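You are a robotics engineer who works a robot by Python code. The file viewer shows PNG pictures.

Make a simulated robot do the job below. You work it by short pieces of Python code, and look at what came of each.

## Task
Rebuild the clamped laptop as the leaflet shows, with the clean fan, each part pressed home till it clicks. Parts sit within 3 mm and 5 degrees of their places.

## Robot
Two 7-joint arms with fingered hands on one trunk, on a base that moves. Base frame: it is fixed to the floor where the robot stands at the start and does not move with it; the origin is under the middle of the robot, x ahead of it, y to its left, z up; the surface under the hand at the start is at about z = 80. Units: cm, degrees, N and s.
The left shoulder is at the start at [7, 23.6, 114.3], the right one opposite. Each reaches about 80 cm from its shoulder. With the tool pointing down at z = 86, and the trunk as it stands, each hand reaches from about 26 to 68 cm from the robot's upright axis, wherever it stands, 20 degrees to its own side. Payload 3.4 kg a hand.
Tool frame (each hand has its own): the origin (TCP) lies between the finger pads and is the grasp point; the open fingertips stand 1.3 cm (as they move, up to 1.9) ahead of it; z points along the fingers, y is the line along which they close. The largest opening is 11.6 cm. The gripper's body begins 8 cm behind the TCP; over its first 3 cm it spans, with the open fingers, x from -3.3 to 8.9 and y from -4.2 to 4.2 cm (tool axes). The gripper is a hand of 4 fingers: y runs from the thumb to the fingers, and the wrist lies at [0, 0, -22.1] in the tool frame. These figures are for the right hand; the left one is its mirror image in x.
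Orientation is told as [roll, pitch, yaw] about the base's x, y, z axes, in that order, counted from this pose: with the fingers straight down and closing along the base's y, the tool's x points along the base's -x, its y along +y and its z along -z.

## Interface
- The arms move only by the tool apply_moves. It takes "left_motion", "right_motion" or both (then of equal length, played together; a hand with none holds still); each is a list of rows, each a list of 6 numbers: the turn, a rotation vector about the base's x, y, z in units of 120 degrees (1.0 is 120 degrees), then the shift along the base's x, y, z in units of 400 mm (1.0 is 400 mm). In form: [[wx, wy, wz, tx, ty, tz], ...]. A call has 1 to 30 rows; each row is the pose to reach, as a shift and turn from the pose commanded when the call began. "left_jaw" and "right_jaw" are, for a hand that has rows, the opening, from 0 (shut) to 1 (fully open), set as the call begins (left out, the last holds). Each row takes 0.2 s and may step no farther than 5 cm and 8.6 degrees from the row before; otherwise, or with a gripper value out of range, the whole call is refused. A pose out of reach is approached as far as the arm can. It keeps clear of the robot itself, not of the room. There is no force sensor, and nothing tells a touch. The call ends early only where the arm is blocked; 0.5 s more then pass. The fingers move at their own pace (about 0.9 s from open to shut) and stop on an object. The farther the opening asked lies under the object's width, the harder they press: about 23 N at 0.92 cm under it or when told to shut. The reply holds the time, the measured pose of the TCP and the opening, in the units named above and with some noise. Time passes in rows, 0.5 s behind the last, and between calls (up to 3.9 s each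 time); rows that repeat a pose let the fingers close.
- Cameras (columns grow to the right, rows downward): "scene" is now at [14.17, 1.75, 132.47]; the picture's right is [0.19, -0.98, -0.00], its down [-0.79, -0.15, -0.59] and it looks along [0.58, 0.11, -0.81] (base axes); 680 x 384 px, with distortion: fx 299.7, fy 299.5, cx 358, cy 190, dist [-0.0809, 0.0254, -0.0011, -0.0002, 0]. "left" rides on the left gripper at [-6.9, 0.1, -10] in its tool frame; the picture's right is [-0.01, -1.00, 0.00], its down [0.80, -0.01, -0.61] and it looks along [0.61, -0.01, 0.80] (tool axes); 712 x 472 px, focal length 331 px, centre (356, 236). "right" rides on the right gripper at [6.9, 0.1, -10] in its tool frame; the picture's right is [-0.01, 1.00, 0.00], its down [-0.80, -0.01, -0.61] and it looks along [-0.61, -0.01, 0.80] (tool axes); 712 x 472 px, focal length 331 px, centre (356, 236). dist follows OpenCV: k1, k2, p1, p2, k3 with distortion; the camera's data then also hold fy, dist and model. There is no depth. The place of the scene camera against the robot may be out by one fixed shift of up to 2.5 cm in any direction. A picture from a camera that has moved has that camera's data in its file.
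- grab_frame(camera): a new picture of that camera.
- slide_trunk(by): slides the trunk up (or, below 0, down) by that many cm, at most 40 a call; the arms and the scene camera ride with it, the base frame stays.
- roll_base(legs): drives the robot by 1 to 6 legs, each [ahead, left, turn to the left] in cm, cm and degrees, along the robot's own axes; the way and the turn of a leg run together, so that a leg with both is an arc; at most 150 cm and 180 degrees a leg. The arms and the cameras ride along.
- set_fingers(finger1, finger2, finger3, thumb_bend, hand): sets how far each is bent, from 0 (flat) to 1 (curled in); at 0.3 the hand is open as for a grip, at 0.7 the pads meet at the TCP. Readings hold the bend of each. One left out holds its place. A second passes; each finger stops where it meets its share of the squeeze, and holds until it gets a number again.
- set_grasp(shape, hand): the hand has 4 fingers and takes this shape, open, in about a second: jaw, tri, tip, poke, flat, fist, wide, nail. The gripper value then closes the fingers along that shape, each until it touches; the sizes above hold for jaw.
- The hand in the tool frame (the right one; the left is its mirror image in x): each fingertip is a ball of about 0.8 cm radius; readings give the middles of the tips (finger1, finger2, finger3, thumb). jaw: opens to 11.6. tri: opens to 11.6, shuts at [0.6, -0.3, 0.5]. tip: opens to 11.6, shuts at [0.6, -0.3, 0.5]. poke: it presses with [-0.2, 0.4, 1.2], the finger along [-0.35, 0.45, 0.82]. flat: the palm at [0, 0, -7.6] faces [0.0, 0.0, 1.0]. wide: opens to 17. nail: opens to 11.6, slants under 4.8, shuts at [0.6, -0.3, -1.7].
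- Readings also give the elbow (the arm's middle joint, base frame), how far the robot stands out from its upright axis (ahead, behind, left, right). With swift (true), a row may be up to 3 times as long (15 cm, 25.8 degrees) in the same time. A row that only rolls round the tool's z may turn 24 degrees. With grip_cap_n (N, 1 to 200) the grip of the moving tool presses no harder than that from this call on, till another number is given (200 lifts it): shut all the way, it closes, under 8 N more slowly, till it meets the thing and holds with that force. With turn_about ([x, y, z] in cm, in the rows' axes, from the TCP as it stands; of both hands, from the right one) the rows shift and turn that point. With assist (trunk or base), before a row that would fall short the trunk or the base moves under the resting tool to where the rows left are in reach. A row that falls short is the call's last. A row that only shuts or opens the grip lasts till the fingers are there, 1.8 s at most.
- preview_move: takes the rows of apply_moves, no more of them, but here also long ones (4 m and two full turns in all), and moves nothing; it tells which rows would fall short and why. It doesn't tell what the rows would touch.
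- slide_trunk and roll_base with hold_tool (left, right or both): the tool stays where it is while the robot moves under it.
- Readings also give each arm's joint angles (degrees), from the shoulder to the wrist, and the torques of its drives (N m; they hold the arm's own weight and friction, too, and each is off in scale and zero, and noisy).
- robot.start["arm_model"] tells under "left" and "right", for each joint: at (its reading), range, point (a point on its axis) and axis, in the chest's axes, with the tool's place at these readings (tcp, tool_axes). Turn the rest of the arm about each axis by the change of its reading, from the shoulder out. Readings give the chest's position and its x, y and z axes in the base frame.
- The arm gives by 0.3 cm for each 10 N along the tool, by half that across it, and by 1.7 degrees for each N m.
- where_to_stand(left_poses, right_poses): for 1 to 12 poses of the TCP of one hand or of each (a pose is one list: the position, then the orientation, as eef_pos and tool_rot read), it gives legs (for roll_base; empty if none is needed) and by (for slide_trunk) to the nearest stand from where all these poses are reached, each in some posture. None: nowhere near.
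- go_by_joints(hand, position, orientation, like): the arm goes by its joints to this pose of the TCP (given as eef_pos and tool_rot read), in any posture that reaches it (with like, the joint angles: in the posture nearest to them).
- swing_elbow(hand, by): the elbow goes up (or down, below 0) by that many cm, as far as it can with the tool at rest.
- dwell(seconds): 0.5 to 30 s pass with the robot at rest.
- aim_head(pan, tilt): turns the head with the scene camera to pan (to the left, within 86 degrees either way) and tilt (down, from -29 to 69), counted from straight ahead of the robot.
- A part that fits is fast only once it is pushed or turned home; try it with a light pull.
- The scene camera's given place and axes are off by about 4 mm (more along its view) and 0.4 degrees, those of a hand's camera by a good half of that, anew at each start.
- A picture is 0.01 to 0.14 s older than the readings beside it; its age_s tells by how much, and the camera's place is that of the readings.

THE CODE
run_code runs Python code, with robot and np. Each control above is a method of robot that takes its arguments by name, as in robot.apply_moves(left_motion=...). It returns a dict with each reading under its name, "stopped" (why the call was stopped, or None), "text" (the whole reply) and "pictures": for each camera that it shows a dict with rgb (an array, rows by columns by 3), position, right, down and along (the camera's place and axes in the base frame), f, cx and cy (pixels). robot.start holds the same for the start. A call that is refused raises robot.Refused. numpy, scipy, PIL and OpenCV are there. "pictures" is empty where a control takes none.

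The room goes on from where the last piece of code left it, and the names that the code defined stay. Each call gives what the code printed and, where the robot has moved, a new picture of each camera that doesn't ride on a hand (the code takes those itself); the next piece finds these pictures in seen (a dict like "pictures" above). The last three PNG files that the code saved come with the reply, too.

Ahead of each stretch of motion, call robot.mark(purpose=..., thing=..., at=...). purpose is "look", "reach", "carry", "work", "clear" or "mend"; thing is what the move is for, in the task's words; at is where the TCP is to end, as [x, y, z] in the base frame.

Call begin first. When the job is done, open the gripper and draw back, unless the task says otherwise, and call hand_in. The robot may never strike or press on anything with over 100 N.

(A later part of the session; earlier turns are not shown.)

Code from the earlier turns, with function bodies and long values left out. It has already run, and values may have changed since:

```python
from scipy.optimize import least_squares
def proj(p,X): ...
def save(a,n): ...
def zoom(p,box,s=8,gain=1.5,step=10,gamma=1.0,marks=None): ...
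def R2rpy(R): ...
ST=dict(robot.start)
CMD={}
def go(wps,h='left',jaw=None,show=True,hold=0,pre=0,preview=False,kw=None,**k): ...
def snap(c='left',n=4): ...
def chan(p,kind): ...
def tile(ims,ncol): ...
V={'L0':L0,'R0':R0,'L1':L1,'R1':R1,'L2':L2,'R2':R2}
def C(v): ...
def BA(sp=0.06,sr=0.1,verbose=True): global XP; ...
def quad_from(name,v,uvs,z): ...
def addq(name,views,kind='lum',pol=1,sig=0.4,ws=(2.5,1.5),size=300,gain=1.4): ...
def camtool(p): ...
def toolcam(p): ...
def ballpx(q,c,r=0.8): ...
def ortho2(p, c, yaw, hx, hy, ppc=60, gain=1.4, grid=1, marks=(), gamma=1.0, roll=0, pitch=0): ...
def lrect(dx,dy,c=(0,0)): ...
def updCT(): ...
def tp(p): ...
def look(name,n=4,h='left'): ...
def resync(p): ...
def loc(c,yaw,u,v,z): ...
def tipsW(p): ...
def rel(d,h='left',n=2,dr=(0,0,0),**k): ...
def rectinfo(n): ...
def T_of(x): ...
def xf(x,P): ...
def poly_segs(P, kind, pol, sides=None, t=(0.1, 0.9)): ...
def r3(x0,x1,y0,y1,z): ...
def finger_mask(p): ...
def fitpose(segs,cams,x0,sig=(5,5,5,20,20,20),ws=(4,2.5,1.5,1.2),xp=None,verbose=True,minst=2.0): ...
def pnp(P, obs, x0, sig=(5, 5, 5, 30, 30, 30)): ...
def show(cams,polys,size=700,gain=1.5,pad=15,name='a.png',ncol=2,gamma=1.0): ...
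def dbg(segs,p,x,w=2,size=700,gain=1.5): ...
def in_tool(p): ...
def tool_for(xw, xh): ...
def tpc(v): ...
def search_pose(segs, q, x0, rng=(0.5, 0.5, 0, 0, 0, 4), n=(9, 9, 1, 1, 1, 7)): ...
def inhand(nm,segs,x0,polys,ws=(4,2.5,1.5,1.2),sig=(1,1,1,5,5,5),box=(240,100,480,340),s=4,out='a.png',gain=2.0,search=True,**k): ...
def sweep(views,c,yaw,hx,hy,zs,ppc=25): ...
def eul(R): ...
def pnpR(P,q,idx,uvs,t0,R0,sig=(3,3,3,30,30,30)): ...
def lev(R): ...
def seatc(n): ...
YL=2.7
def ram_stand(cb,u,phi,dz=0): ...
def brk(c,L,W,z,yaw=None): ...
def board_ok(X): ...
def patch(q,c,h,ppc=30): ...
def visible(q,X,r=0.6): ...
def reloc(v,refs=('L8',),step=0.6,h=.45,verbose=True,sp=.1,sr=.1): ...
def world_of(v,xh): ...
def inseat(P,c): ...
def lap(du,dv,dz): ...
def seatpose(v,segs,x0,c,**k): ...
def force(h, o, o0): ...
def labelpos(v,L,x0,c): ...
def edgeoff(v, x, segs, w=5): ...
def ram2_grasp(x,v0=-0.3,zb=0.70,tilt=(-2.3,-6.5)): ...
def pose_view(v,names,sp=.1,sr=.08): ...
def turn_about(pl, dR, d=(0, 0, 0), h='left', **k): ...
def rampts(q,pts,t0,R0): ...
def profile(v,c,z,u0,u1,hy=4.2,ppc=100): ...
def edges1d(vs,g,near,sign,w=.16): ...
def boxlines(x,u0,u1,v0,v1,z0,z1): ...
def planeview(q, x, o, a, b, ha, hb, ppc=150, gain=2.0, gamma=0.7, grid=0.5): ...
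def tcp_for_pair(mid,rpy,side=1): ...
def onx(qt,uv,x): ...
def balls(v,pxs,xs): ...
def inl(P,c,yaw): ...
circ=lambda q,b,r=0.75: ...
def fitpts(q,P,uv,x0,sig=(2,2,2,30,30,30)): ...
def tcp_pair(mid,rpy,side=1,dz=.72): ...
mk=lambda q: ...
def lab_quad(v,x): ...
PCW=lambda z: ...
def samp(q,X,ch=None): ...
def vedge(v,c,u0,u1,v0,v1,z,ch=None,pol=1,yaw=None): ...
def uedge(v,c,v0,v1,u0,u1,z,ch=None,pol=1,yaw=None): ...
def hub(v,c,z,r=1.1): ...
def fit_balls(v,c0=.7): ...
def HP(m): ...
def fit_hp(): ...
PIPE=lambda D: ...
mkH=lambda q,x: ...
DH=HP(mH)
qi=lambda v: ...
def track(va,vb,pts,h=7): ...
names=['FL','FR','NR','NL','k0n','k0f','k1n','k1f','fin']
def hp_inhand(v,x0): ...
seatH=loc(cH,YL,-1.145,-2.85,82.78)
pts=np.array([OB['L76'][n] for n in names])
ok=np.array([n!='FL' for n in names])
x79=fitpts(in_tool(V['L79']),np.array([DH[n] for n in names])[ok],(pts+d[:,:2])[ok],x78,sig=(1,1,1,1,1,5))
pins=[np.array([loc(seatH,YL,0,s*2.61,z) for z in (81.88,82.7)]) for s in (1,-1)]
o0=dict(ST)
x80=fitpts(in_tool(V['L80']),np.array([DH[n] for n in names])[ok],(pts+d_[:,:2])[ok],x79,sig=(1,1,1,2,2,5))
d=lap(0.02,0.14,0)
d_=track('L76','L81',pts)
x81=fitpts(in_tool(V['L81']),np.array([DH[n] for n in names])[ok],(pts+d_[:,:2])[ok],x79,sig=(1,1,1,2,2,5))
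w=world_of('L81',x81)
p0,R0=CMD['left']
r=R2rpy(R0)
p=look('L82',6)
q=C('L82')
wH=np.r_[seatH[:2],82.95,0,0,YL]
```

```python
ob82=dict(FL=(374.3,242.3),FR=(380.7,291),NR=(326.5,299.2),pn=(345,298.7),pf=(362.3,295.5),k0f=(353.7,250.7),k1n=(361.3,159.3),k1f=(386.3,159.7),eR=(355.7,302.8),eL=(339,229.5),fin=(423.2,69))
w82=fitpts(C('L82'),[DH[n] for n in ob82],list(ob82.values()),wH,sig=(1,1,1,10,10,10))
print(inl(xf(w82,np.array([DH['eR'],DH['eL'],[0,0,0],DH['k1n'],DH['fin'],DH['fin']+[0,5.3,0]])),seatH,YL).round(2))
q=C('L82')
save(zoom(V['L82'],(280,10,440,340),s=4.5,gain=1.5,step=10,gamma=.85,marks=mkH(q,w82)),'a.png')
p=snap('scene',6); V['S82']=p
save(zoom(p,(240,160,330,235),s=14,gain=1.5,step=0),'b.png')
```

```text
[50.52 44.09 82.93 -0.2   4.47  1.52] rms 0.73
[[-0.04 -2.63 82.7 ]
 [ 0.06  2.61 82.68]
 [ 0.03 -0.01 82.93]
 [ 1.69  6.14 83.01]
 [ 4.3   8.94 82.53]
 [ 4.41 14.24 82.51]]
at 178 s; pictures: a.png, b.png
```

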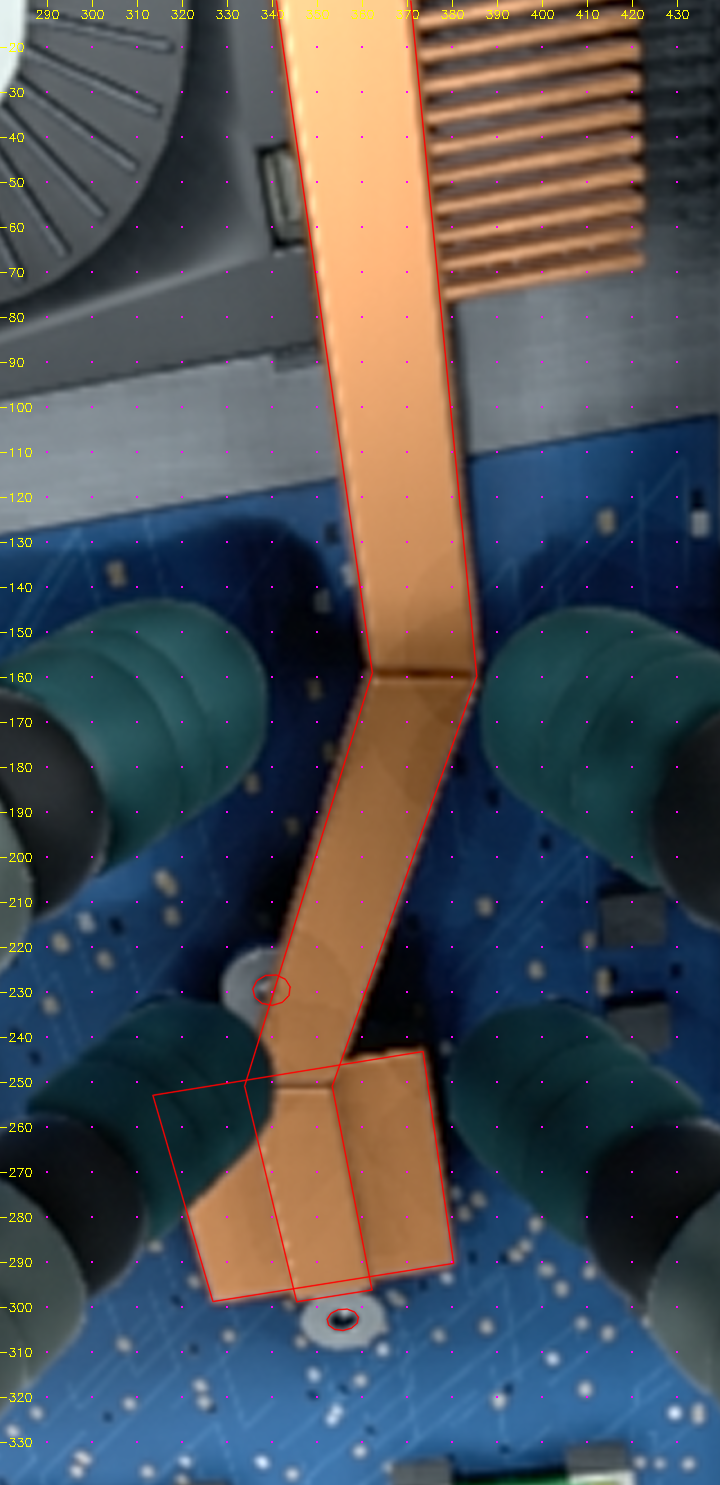

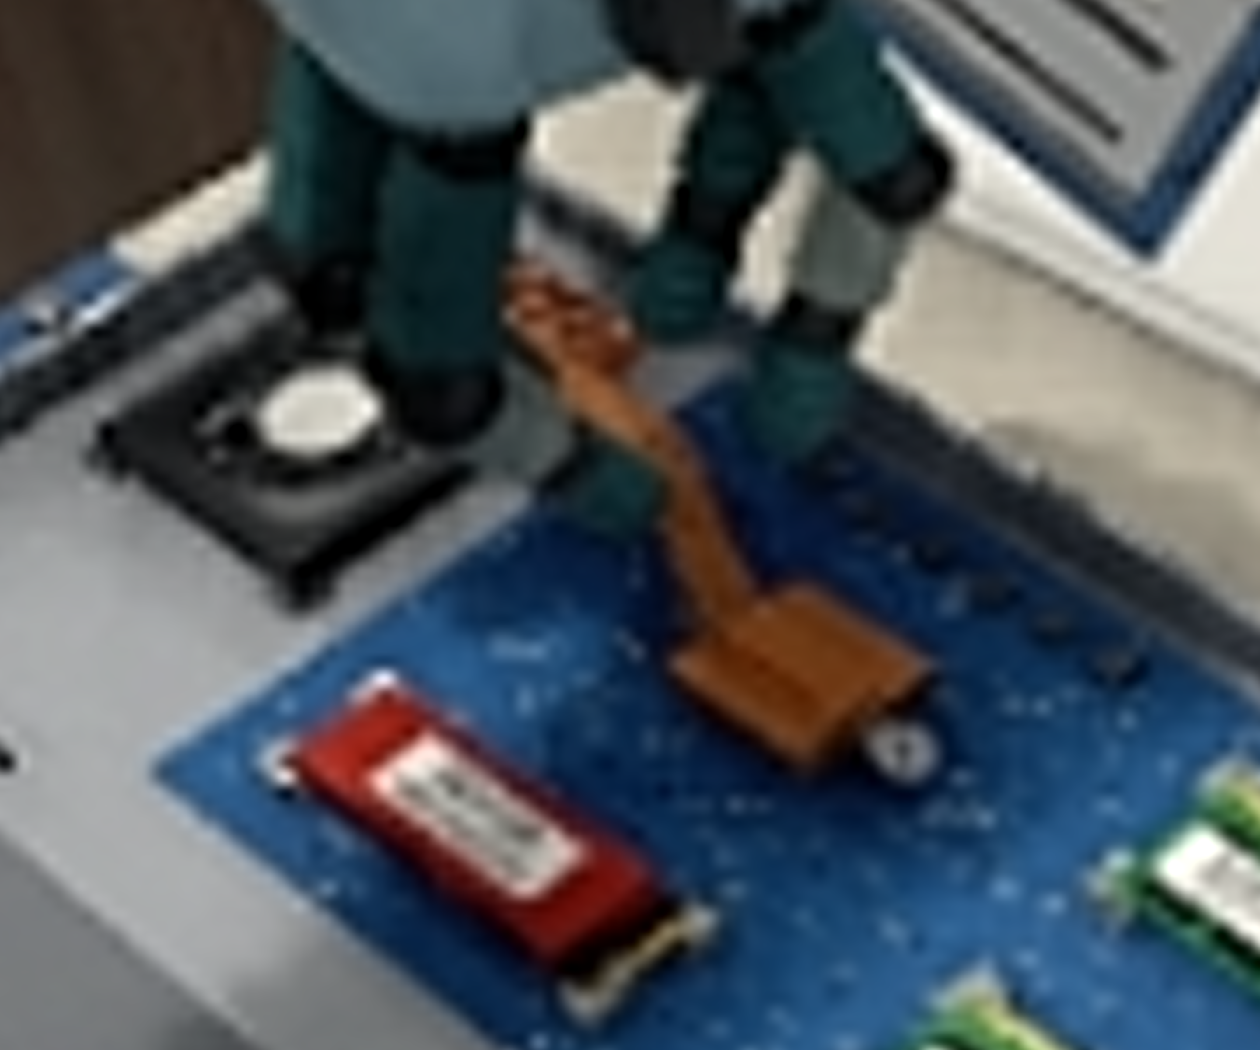

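```python
t,R=tpc('L82'); e=t-CMD['left'][0]; print(e); e=np.array([.05,-.05,0])
c=np.r_[seatH[:2],0]-e; r=(0,0,92.7)
robot.mark(purpose='work',thing='heat pipe',at=[float(c[0]),float(c[1]),83.3])
o=go([(c+[.2,1.2,85.5],(0,0,90.5)),(c+[0,0,84.8],r)],n=4,jaw=0.85/11.6,kw=dict(grip_cap_n=20))
o0=dict(ST)
p=look('L83',4); reloc('L83',refs=('L21','L64','L74','L79','L80'))
t,R=tpc('L83'); print(inl(t,seatH,YL).round(2))
d=np.r_[seatH[:2]-t[:2],0]; d=np.clip(d,-.25,.25)
o=go([(c+d+[0,0,84.45],r),(c+d+[0,0,83.25],r)],n=5,hold=1)
print(force('left',ST,o0))
p=look('L84',4); reloc('L84',refs=('L21','L64','L74','L79','L83'))
print(inl(tpc('L84')[0],seatH,YL).round(2))
wH=np.r_[seatH[:2],82.75,0,0,YL]
save(tile([zoom(V[v],(290,0,440,300),s=5,gain=1.6,step=10,gamma=.85,marks=mkH(C(v),wH)) for v in ('L83','L84')],2),'a.png')
```

```text
[ 0.10296515 -0.00317159 -0.02603858]
t 179.5 stop None | pos [50.25, 44.0, 84.78] [0.2, -0.2, 92.5] err [-0.19 -0.15 -0.02] w 0.83 
   q [98.8, 88.8, -111.0, 94.4, -91.0, 77.7, 8.1] tau [4.75, -1.74, 7.23, 1.16, 0.22, -0.08, -0.26] 
   bend [0.67, 0.67, 0.67, 0.67] tips [[-1.93, 1.22, 0.39], [1.9, 1.17, 0.53], [1.92, -1.17, 0.43], [-1.82, -1.15, 0.49]]
L83 cam-derived tcp [50.31 44.04 84.86] [ 0.13 -0.19 92.54] cmd [50.44 44.15 84.8 ] [ 0.   0.  92.7]
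reloc L83 338 [ 0.036  0.026 -0.01   0.013 -0.095 -0.057] sd [0.013 0.006 0.01  0.032 0.054 0.013] med px 0.12
[[-0.13 -0.02 84.85]]
t 180.8 stop None | pos [50.49, 44.05, 84.01] [-0.1, -0.2, 92.5] err [-0.08 -0.13  0.76] w 0.94 
   q [97.4, 87.7, -111.5, 93.2, -90.7, 75.7, 7.8] tau [-1.07, -1.92, 1.3, 2.69, 0.77, -0.38, -0.21] 
   bend [0.67, 0.68, 0.67, 0.67] tips [[-1.93, 1.22, 0.39], [1.87, 1.13, 0.4], [1.92, -1.19, 0.38], [-1.81, -1.19, 0.4]]
[-0.9  3.2 19. ]
L84 cam-derived tcp [50.46 43.95 84.04] [-0.15 -0.23 92.42] cmd [50.57 44.18 83.25] [ 0.   0.  92.7]
reloc L84 390 [ 0.071  0.041  0.005 -0.027 -0.114  0.031] sd [0.012 0.005 0.007 0.025 0.052 0.011] med px 0.12
[[ 0.06 -0.11 84.05]]
at 181 s; pictures: scene, a.png
```

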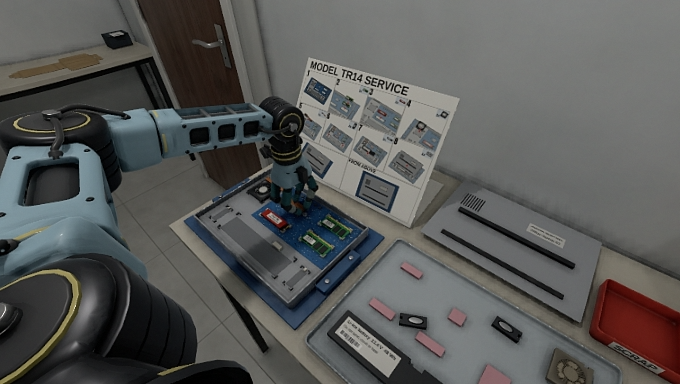

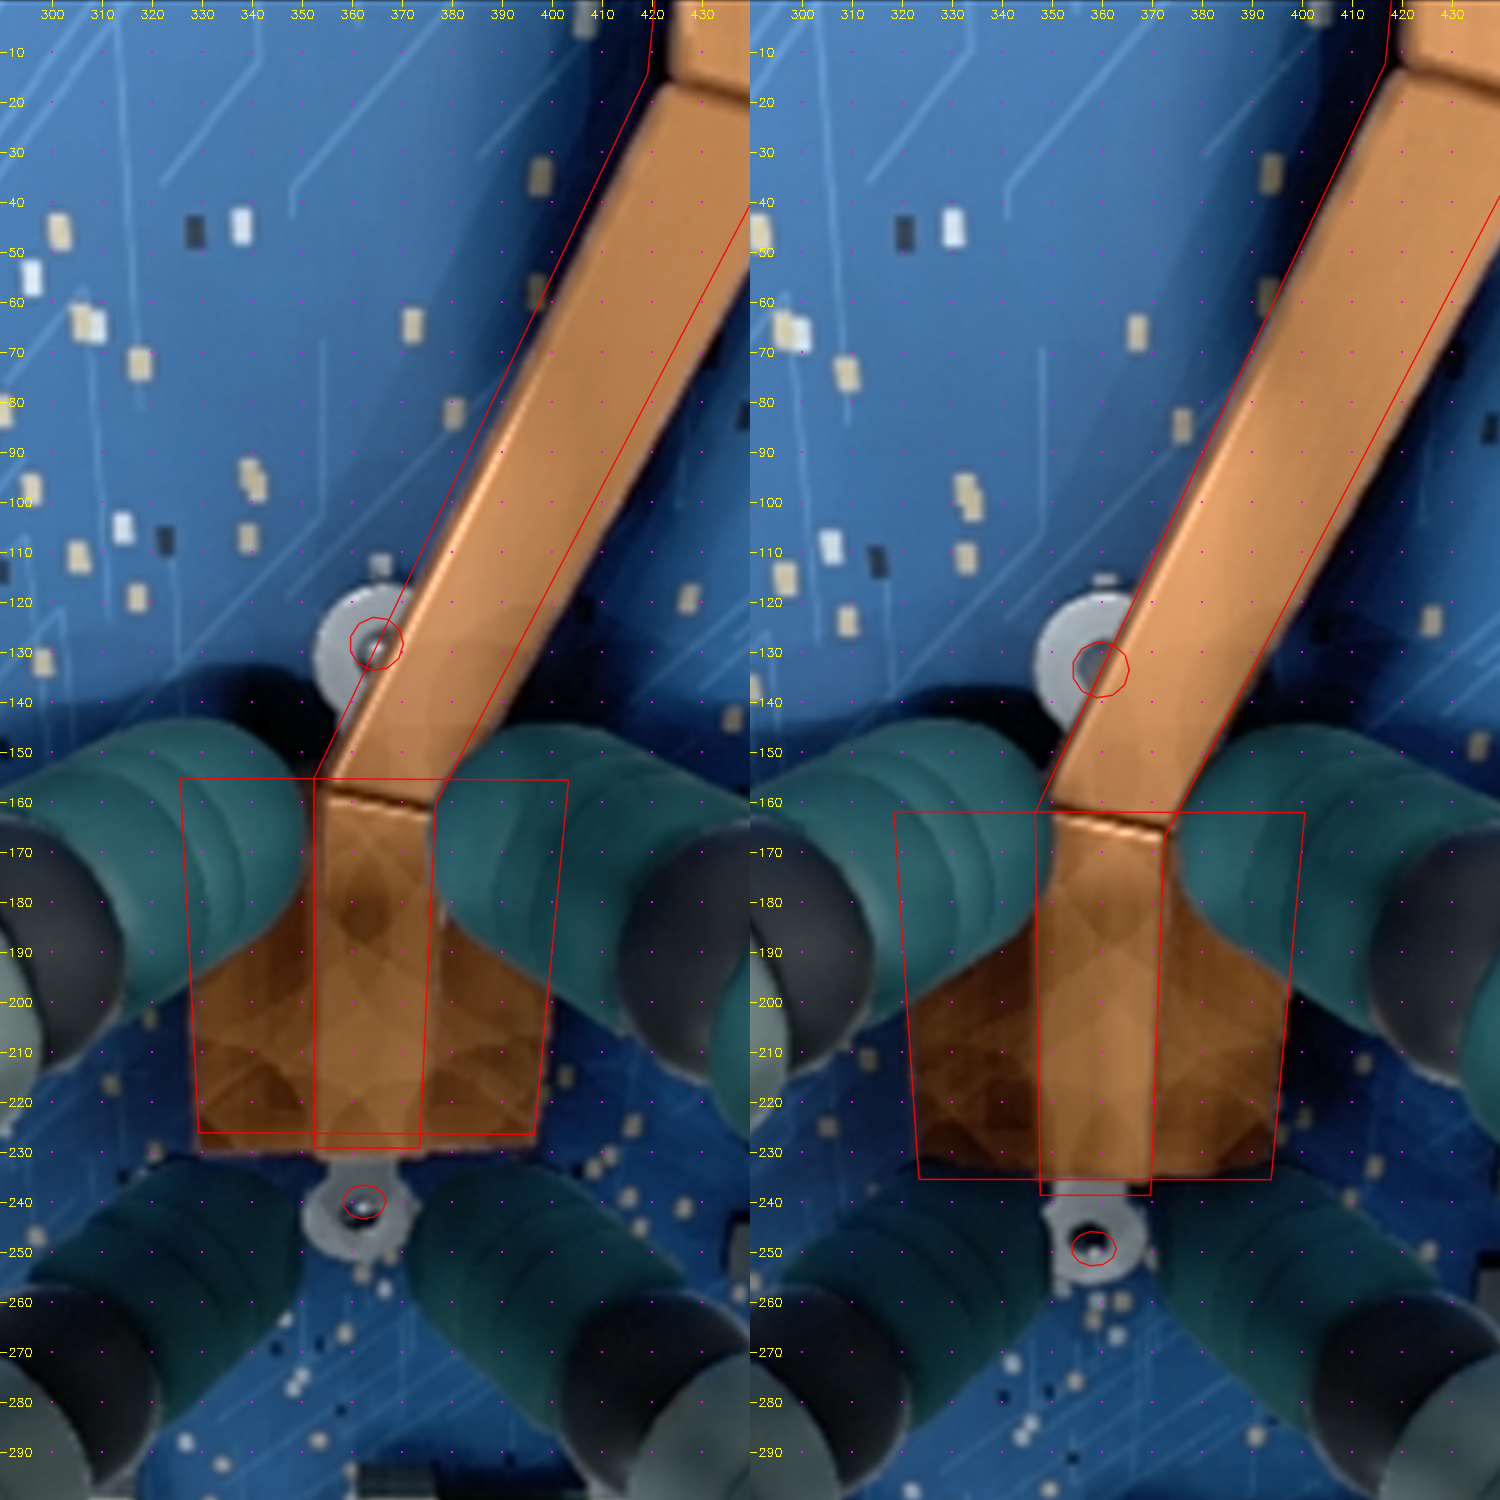

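```python
p0,R0=CMD['left']; r=R2rpy(R0)
robot.mark(purpose='clear',thing='heat pipe',at=[float(p0[0]),float(p0[1]),86.3])
o=go([(np.r_[p0[:2],84.9],r)],n=2,show=False)
o=go([(np.r_[p0[:2],86.3],r)],n=2,jaw=3.1/11.6)
p=look('L85',6); reloc('L85',refs=('L21','L64','L74','L79','L83'))
wH=np.r_[seatH[:2],82.65,0,0,YL]
save(tile([ortho2(C(v),(seatH[0],seatH[1],82.65),YL,2.6,7,ppc=100,gain=1.6,grid=.5,gamma=.85,marks=[np.array(PIPE(DH))[:,:2],np.array([DH[n] for n in ('FL','FR','NR','NL')])[:,:2]]) for v in ('L83','L84','L85')],1),'a.png')
```

```text
t 182.7 stop None | pos [50.47, 44.06, 86.3] [0.2, -0.2, 92.4] err [-0.1  -0.12  0.  ] w 3.09 
   q [98.9, 89.0, -108.7, 94.7, -90.8, 80.2, 8.1] tau [5.2, -0.66, 7.07, 1.56, 0.03, -0.1, -0.18] 
   bend [0.59, 0.59, 0.59, 0.59] tips [[-1.85, 2.31, 0.45], [1.93, 2.38, 0.53], [1.94, -2.36, 0.43], [-1.78, -2.33, 0.5]]
L85 cam-derived tcp [50.49 43.87 86.26] [ 0.08 -0.04 92.46] cmd [50.57 44.18 86.3 ] [ 0.   0.  92.7]
reloc L85 489 [ 0.062  0.108 -0.003  0.109 -0.062 -0.032] sd [0.012 0.007 0.009 0.029 0.046 0.012] med px 0.11
at 183 s; pictures: scene, a.png
```

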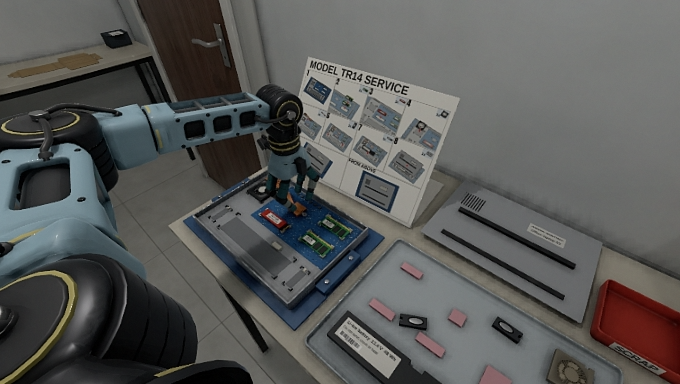

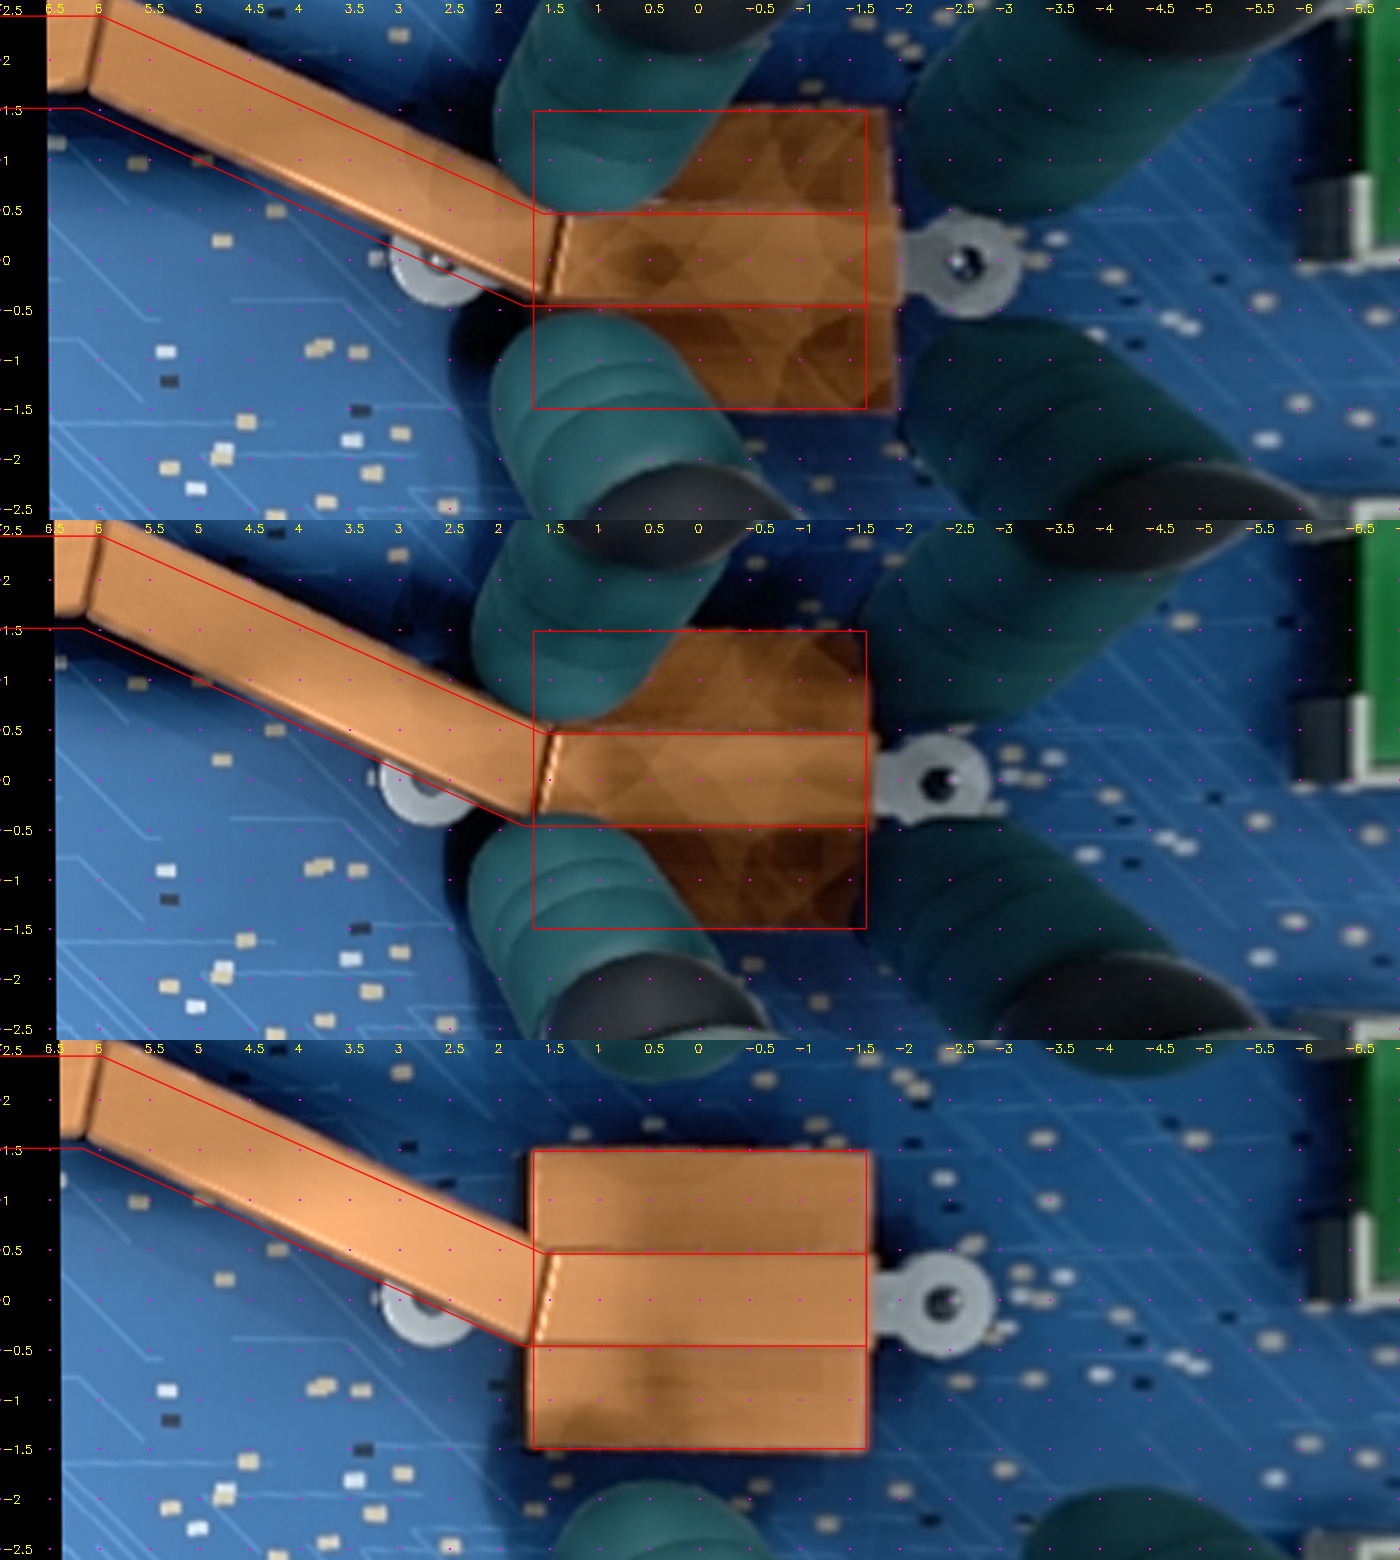

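```python
for v in ('L59','L60','L62','L64','L70','L72','L74','L69'):
    q=C(v); cam=inl(q['position'],seatH,YL)[0]; z=82.1
    def vis(u,w):
        uv=proj(q,loc(seatH,YL,u,w,z)); return 5<uv[0]<707 and 5<uv[1]<467 and not finger_mask(q)[int(uv[1]),int(uv[0])]
    er=vedge(v,seatH,-1.0,-.3,-1.7,-1.0,z,0,1) if vis(-.6,-1.4) else np.nan
    ef=uedge(v,seatH,-1.0,-.6,1.0,1.6,z,0,-1) if vis(1.3,-.8) else np.nan
    ef2=uedge(v,seatH,.7,1.1,1.0,1.6,z,0,-1) if vis(1.3,.9) else np.nan
    print(v,'right edge',round(er,3),'tan',round((cam[1]+1.4)/(cam[2]-z),2),'| far edge',round(ef,3),round(ef2,3),'tan',round((1.3-cam[0])/(cam[2]-z),2))
for v in ('L83','L84','L85'):
    q=C(v); cam=inl(q['position'],seatH,YL)[0]; z=82.65
    print(v,'plate right edge',[round(vedge(v,seatH,a,b,-2.1,-1.4,z,0,1),3) for a,b in ((-1.4,-1.0),(-.9,-.6),(.6,.9),(1.0,1.4))],'tan',round((cam[1]+1.7)/(cam[2]-z),2))
print('left edge',[round(vedge('L85',seatH,a,b,1.4,2.0,82.65,0,-1),3) for a,b in ((-1.4,-1.0),(1.0,1.4))],'sides',[(round(uedge('L85',seatH,a,b,-1.8,-1.2,82.65,0,1),3),round(uedge('L85',seatH,a,b,1.2,1.8,82.65,0,-1),3)) for a,b in ((-1.5,-1.0),(1.0,1.5))])
save(zoom(V['L85'],(310,105,420,235),s=10,gain=1.6,step=5,gamma=.85),'a.png')
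```

```text
L59 right edge nan tan 0.6 | far edge nan 1.283 tan 0.54
L60 right edge nan tan 0.79 | far edge nan nan tan 0.61
L62 right edge -1.369 tan 0.76 | far edge nan nan tan 0.56
L64 right edge -1.374 tan 0.71 | far edge 1.28 1.122 tan 0.52
L70 right edge -1.368 tan 1.73 | far edge 1.585 1.293 tan 0.23
L72 right edge -1.367 tan 1.62 | far edge 1.302 1.309 tan 0.2
L74 right edge -1.352 tan 1.34 | far edge 1.296 1.3 tan 0.17
L69 right edge -1.397 tan 1.0 | far edge 1.33 1.522 tan 0.15
L83 plate right edge [np.float64(-1.994), np.float64(-1.953), np.float64(-1.93), np.float64(-1.904)] tan 0.71
L84 plate right edge [np.float64(-1.567), np.float64(-1.63), np.float64(-1.703), np.float64(-1.622)] tan 0.75
L85 plate right edge [np.float64(-1.679), np.float64(-1.686), np.float64(-1.72), np.float64(-1.727)] tan 0.63
left edge [np.float64(1.721), np.float64(1.694)] sides [(np.float64(-1.518), np.float64(1.478)), (np.float64(-1.478), np.float64(1.513))]
at 183 s; pictures: a.png
```

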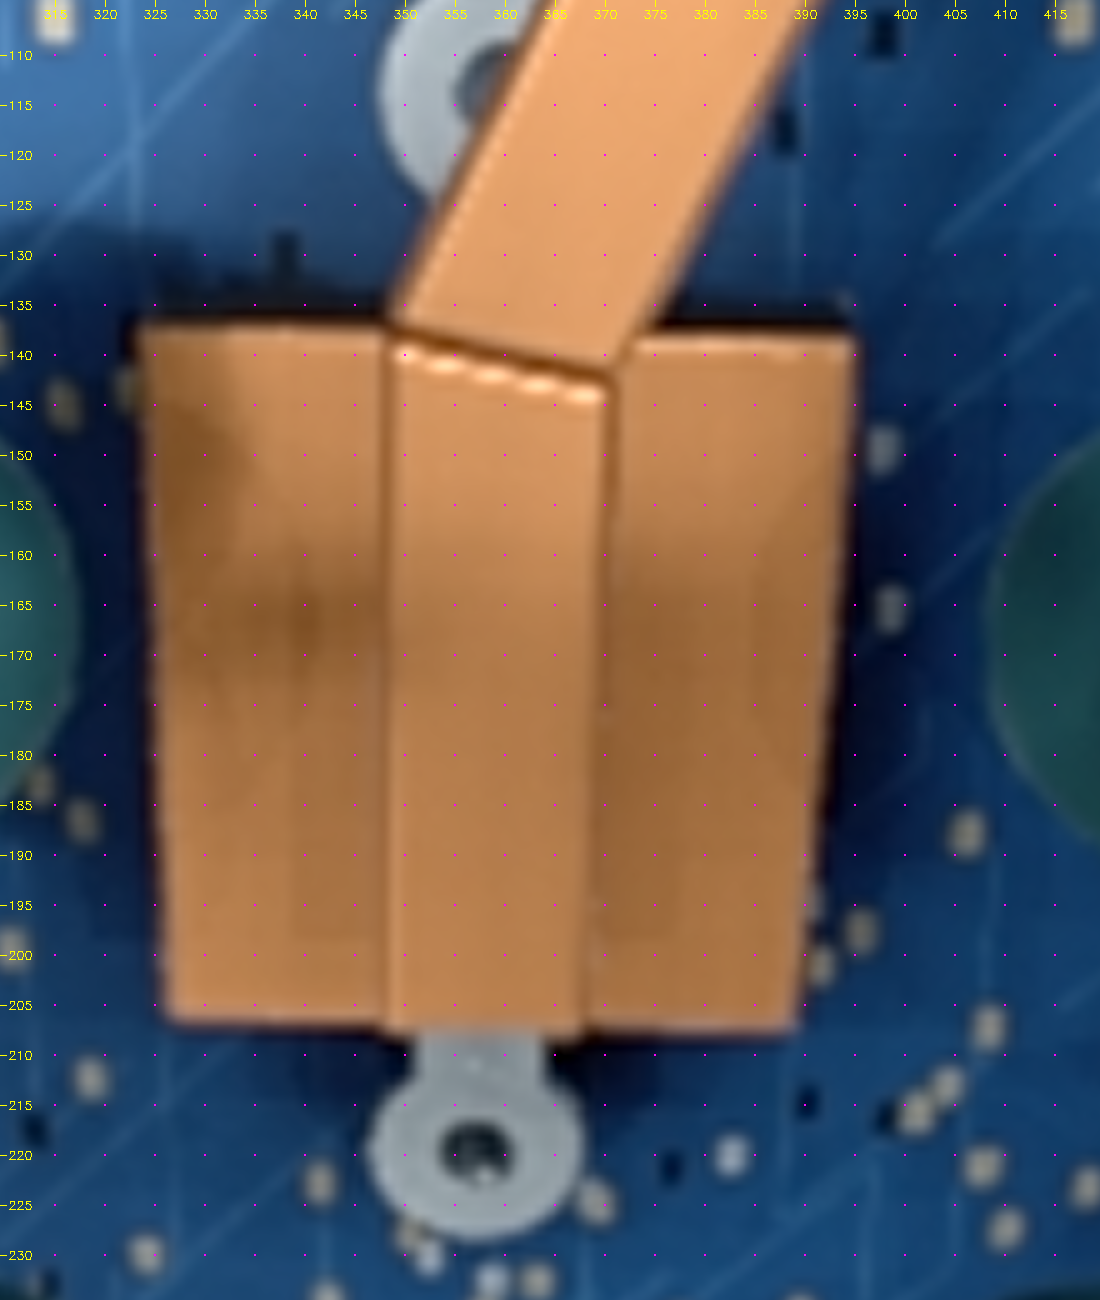

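```python
save(tile([zoom(V['L65'],(335,272,445,327),s=7,gain=2.2,step=5,gamma=.8),zoom(V['L75'],(385,300,455,370),s=7,gain=2.2,step=5,gamma=.8),zoom(V['L68'],(335,275,445,330),s=7,gain=2.2,step=5,gamma=.8),zoom(V['L75'],(150,132,240,202),s=7,gain=2.2,step=5,gamma=.8)],2),'a.png')
ims=[ortho2(C(v),(38.5,30.3,81.7),YL,4,4,ppc=80,gain=1.3,grid=.5) for v in ('L8','L64')]+[ortho2(C(v),(37.4,56.7,81.7),YL,4,4,ppc=80,gain=1.3,grid=.5) for v in ('L69','L72')]
save(tile(ims,2),'b.png')
```

```text
at 183 s; pictures: a.png, b.png
```

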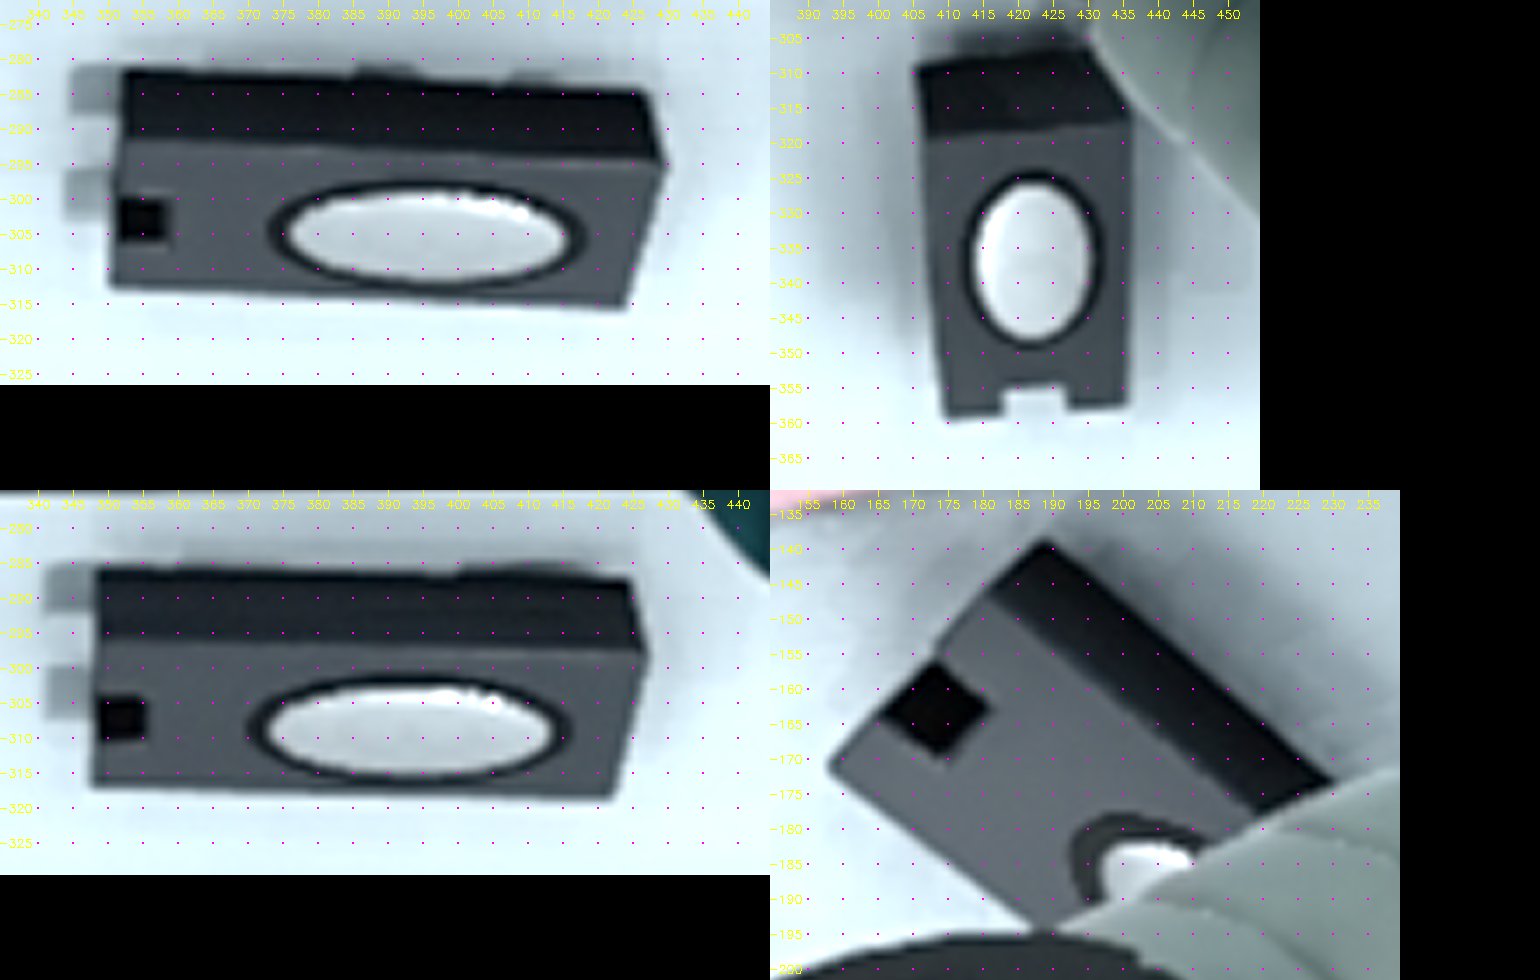

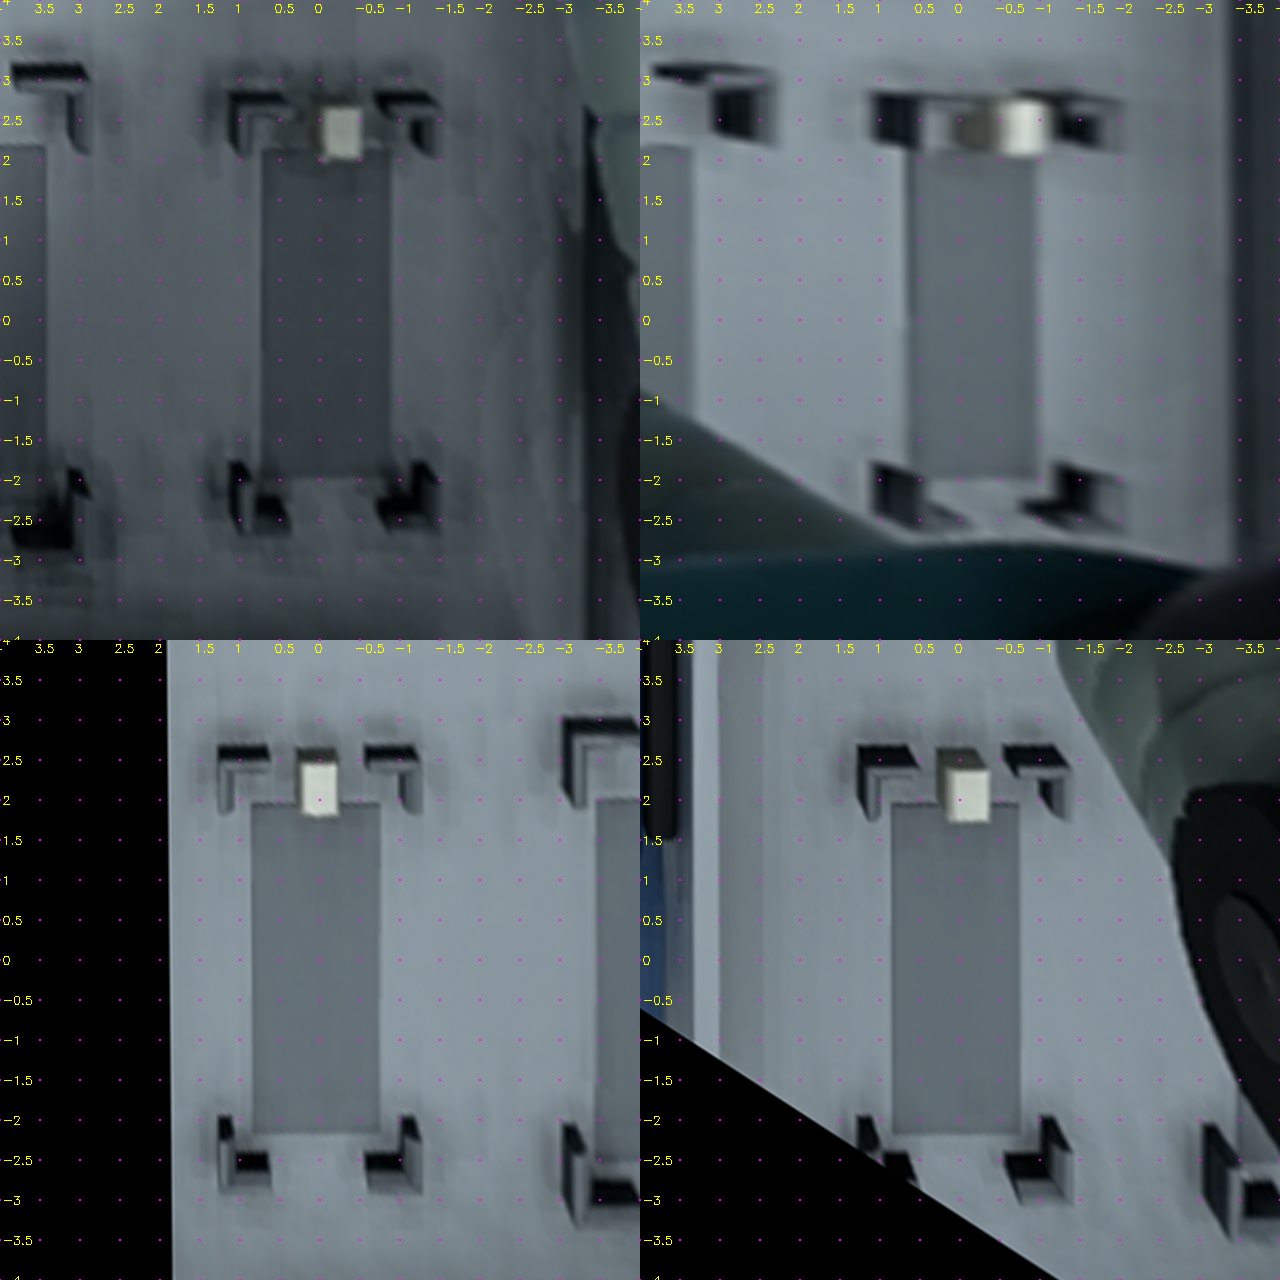

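```python
seatL=loc((37.4,56.7),YL,0.03,0.045,81.7); seatR=loc((38.5,30.3),YL,0.21,-0.08,81.7)
# speaker frame: x toward the notch, origin at top centre
ST_=np.array([[2.4,1,0],[2.4,-1,0],[-2.4,-1,0],[-2.4,1,0]])
def fit_multi(obs,x0,t0=.9,flat=True):
    vs=list(obs)
    def f(y):
        e=[]
        for i,v in enumerate(vs):
            q=dict(C(v)); q['position']=q['position']+y[7+3*i:10+3*i]
            P=np.array([ST_[k]-[0,0,y[6]*b] for k,b,uv in obs[v]]); e.append((proj(q,xf(y[:6],P))-np.array([o[2] for o in obs[v]])).ravel()/.5)
        return np.r_[np.concatenate(e),y[7:]/.09,y[3:5]/(.5 if flat else 20)]
    r=least_squares(f,np.r_[x0,t0,np.zeros(3*len(vs))]); print(r.x[:7].round(2),r.x[7:].round(2),'rms',r.fun.std().round(2)); return r.x
yB=fit_multi({'L65':[(1,0,(351.7,291.5)),(2,0,(430,295.3)),(3,0,(424,316)),(0,0,(350,313)),(1,1,(352,281.3)),(2,1,(427,284.3))],
 'L75':[(2,0,(406.7,319.3)),(3,0,(436.5,316.7)),(0,0,(435.8,357.8)),(1,0,(409.3,359.7)),(2,1,(405.2,308.7))]},[56.9,-4.6,81.2,0,0,-88])
ims=[ortho2(C(v),(47.2,9,81.2),YL,5,6,ppc=55,gain=1.8,grid=1,gamma=.8) for v in ('L75','L65','L68','L76')]
save(tile(ims,2),'a.png')
```

```text
[ 56.88  -4.73  81.11   0.02   0.04 -91.07   0.89] [ 0.02 -0.07  0.03 -0.02  0.07 -0.03] rms 0.44
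at 183 s; pictures: a.png
```

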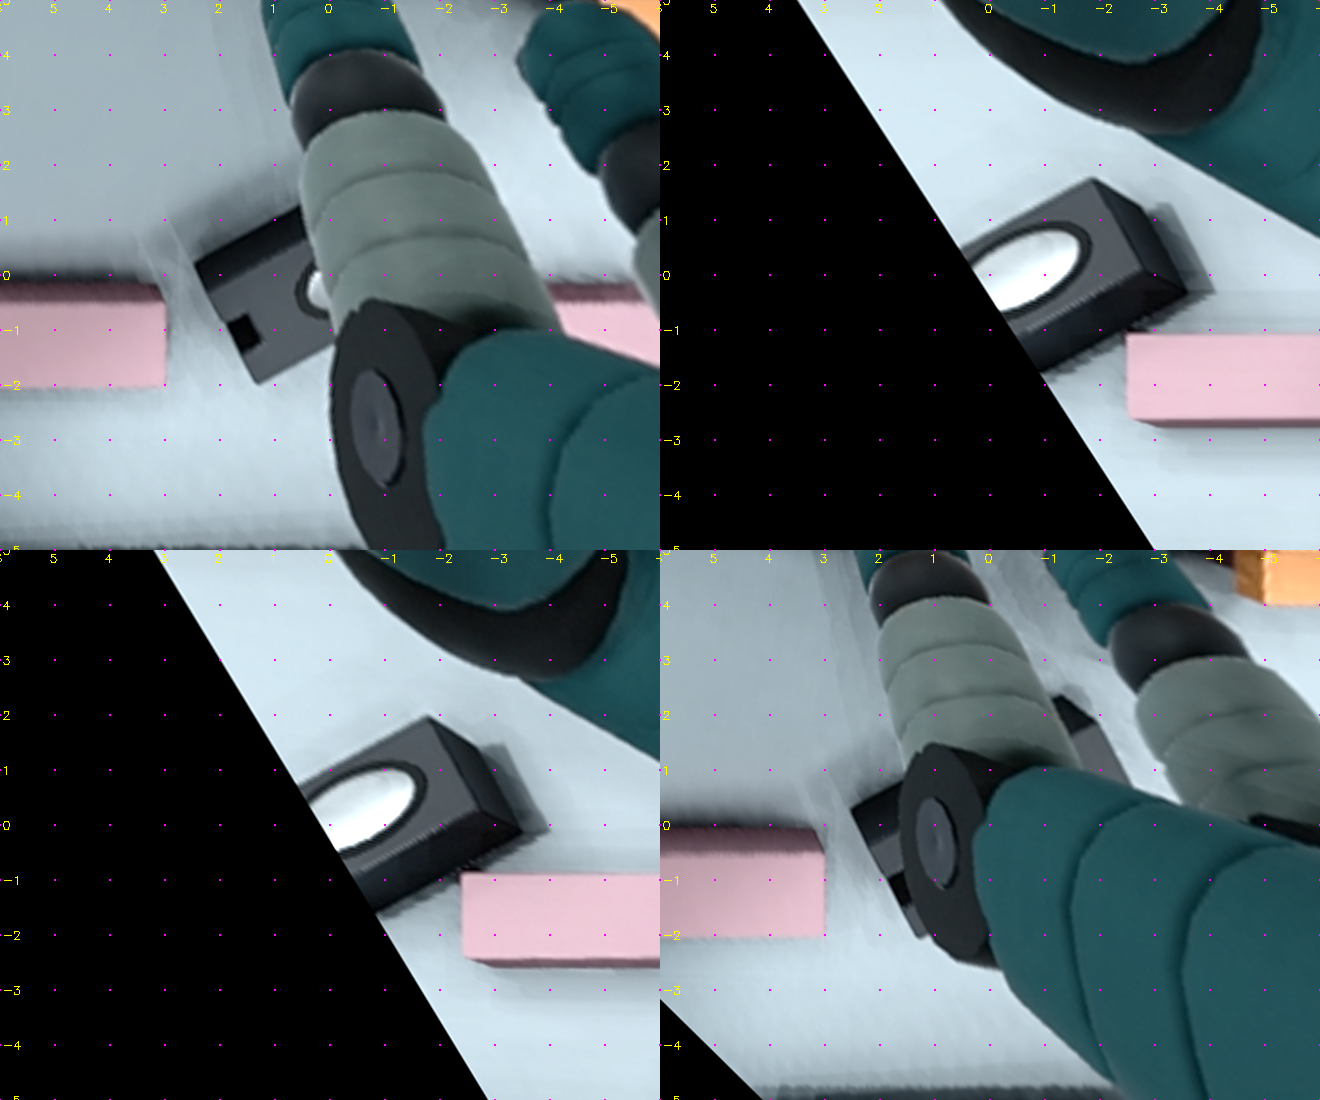

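```python
p0,R0=CMD['left']
G=np.array([56.88,-4.73,81.72]); yp=88.95
H=G+[0.1,0.15,2.6]
wps=[(p0+[0.6,-4,0.8],(0,0,92.4)),((54,18,87.3),(0,0,90.5)),(H+[-.2,3,1.5],(0,0,yp)),(H,(0,0,yp))]
robot.mark(purpose='reach',thing='speaker',at=[float(v) for v in G])
o=go(wps,jaw=3.0/11.6,kw=dict(grip_cap_n=10))
p=look('L86',5)
ssp=poly_segs(ST_,'lum',-1,sides=[0,1,2,3])
q=C('L86'); xB=yB[:6]
save(zoom(p,(270,50,450,270),s=6,gain=2,step=10,gamma=.85,marks=[proj(q,xf(xB,ST_))]),'a.png')
```

```text
t 186.3 stop None | pos [56.77, -4.95, 84.18] [0.0, 0.0, 89.0] err [-0.21 -0.37 -0.14] w 3.07 
   q [92.4, 16.8, -105.8, 88.1, -87.2, 74.9, 69.5] tau [11.03, 1.15, 6.78, 1.21, 0.1, -0.13, -0.23] 
   bend [0.59, 0.59, 0.6, 0.59] tips [[-1.85, 2.31, 0.45], [1.93, 2.38, 0.53], [1.88, -2.24, 0.41], [-1.78, -2.33, 0.5]]
L86 cam-derived tcp [56.72 -4.87 84.26] [-0.04  0.04 88.92] cmd [56.98 -4.58 84.32] [ 0.    0.   88.95]
at 186 s; pictures: scene, a.png
```

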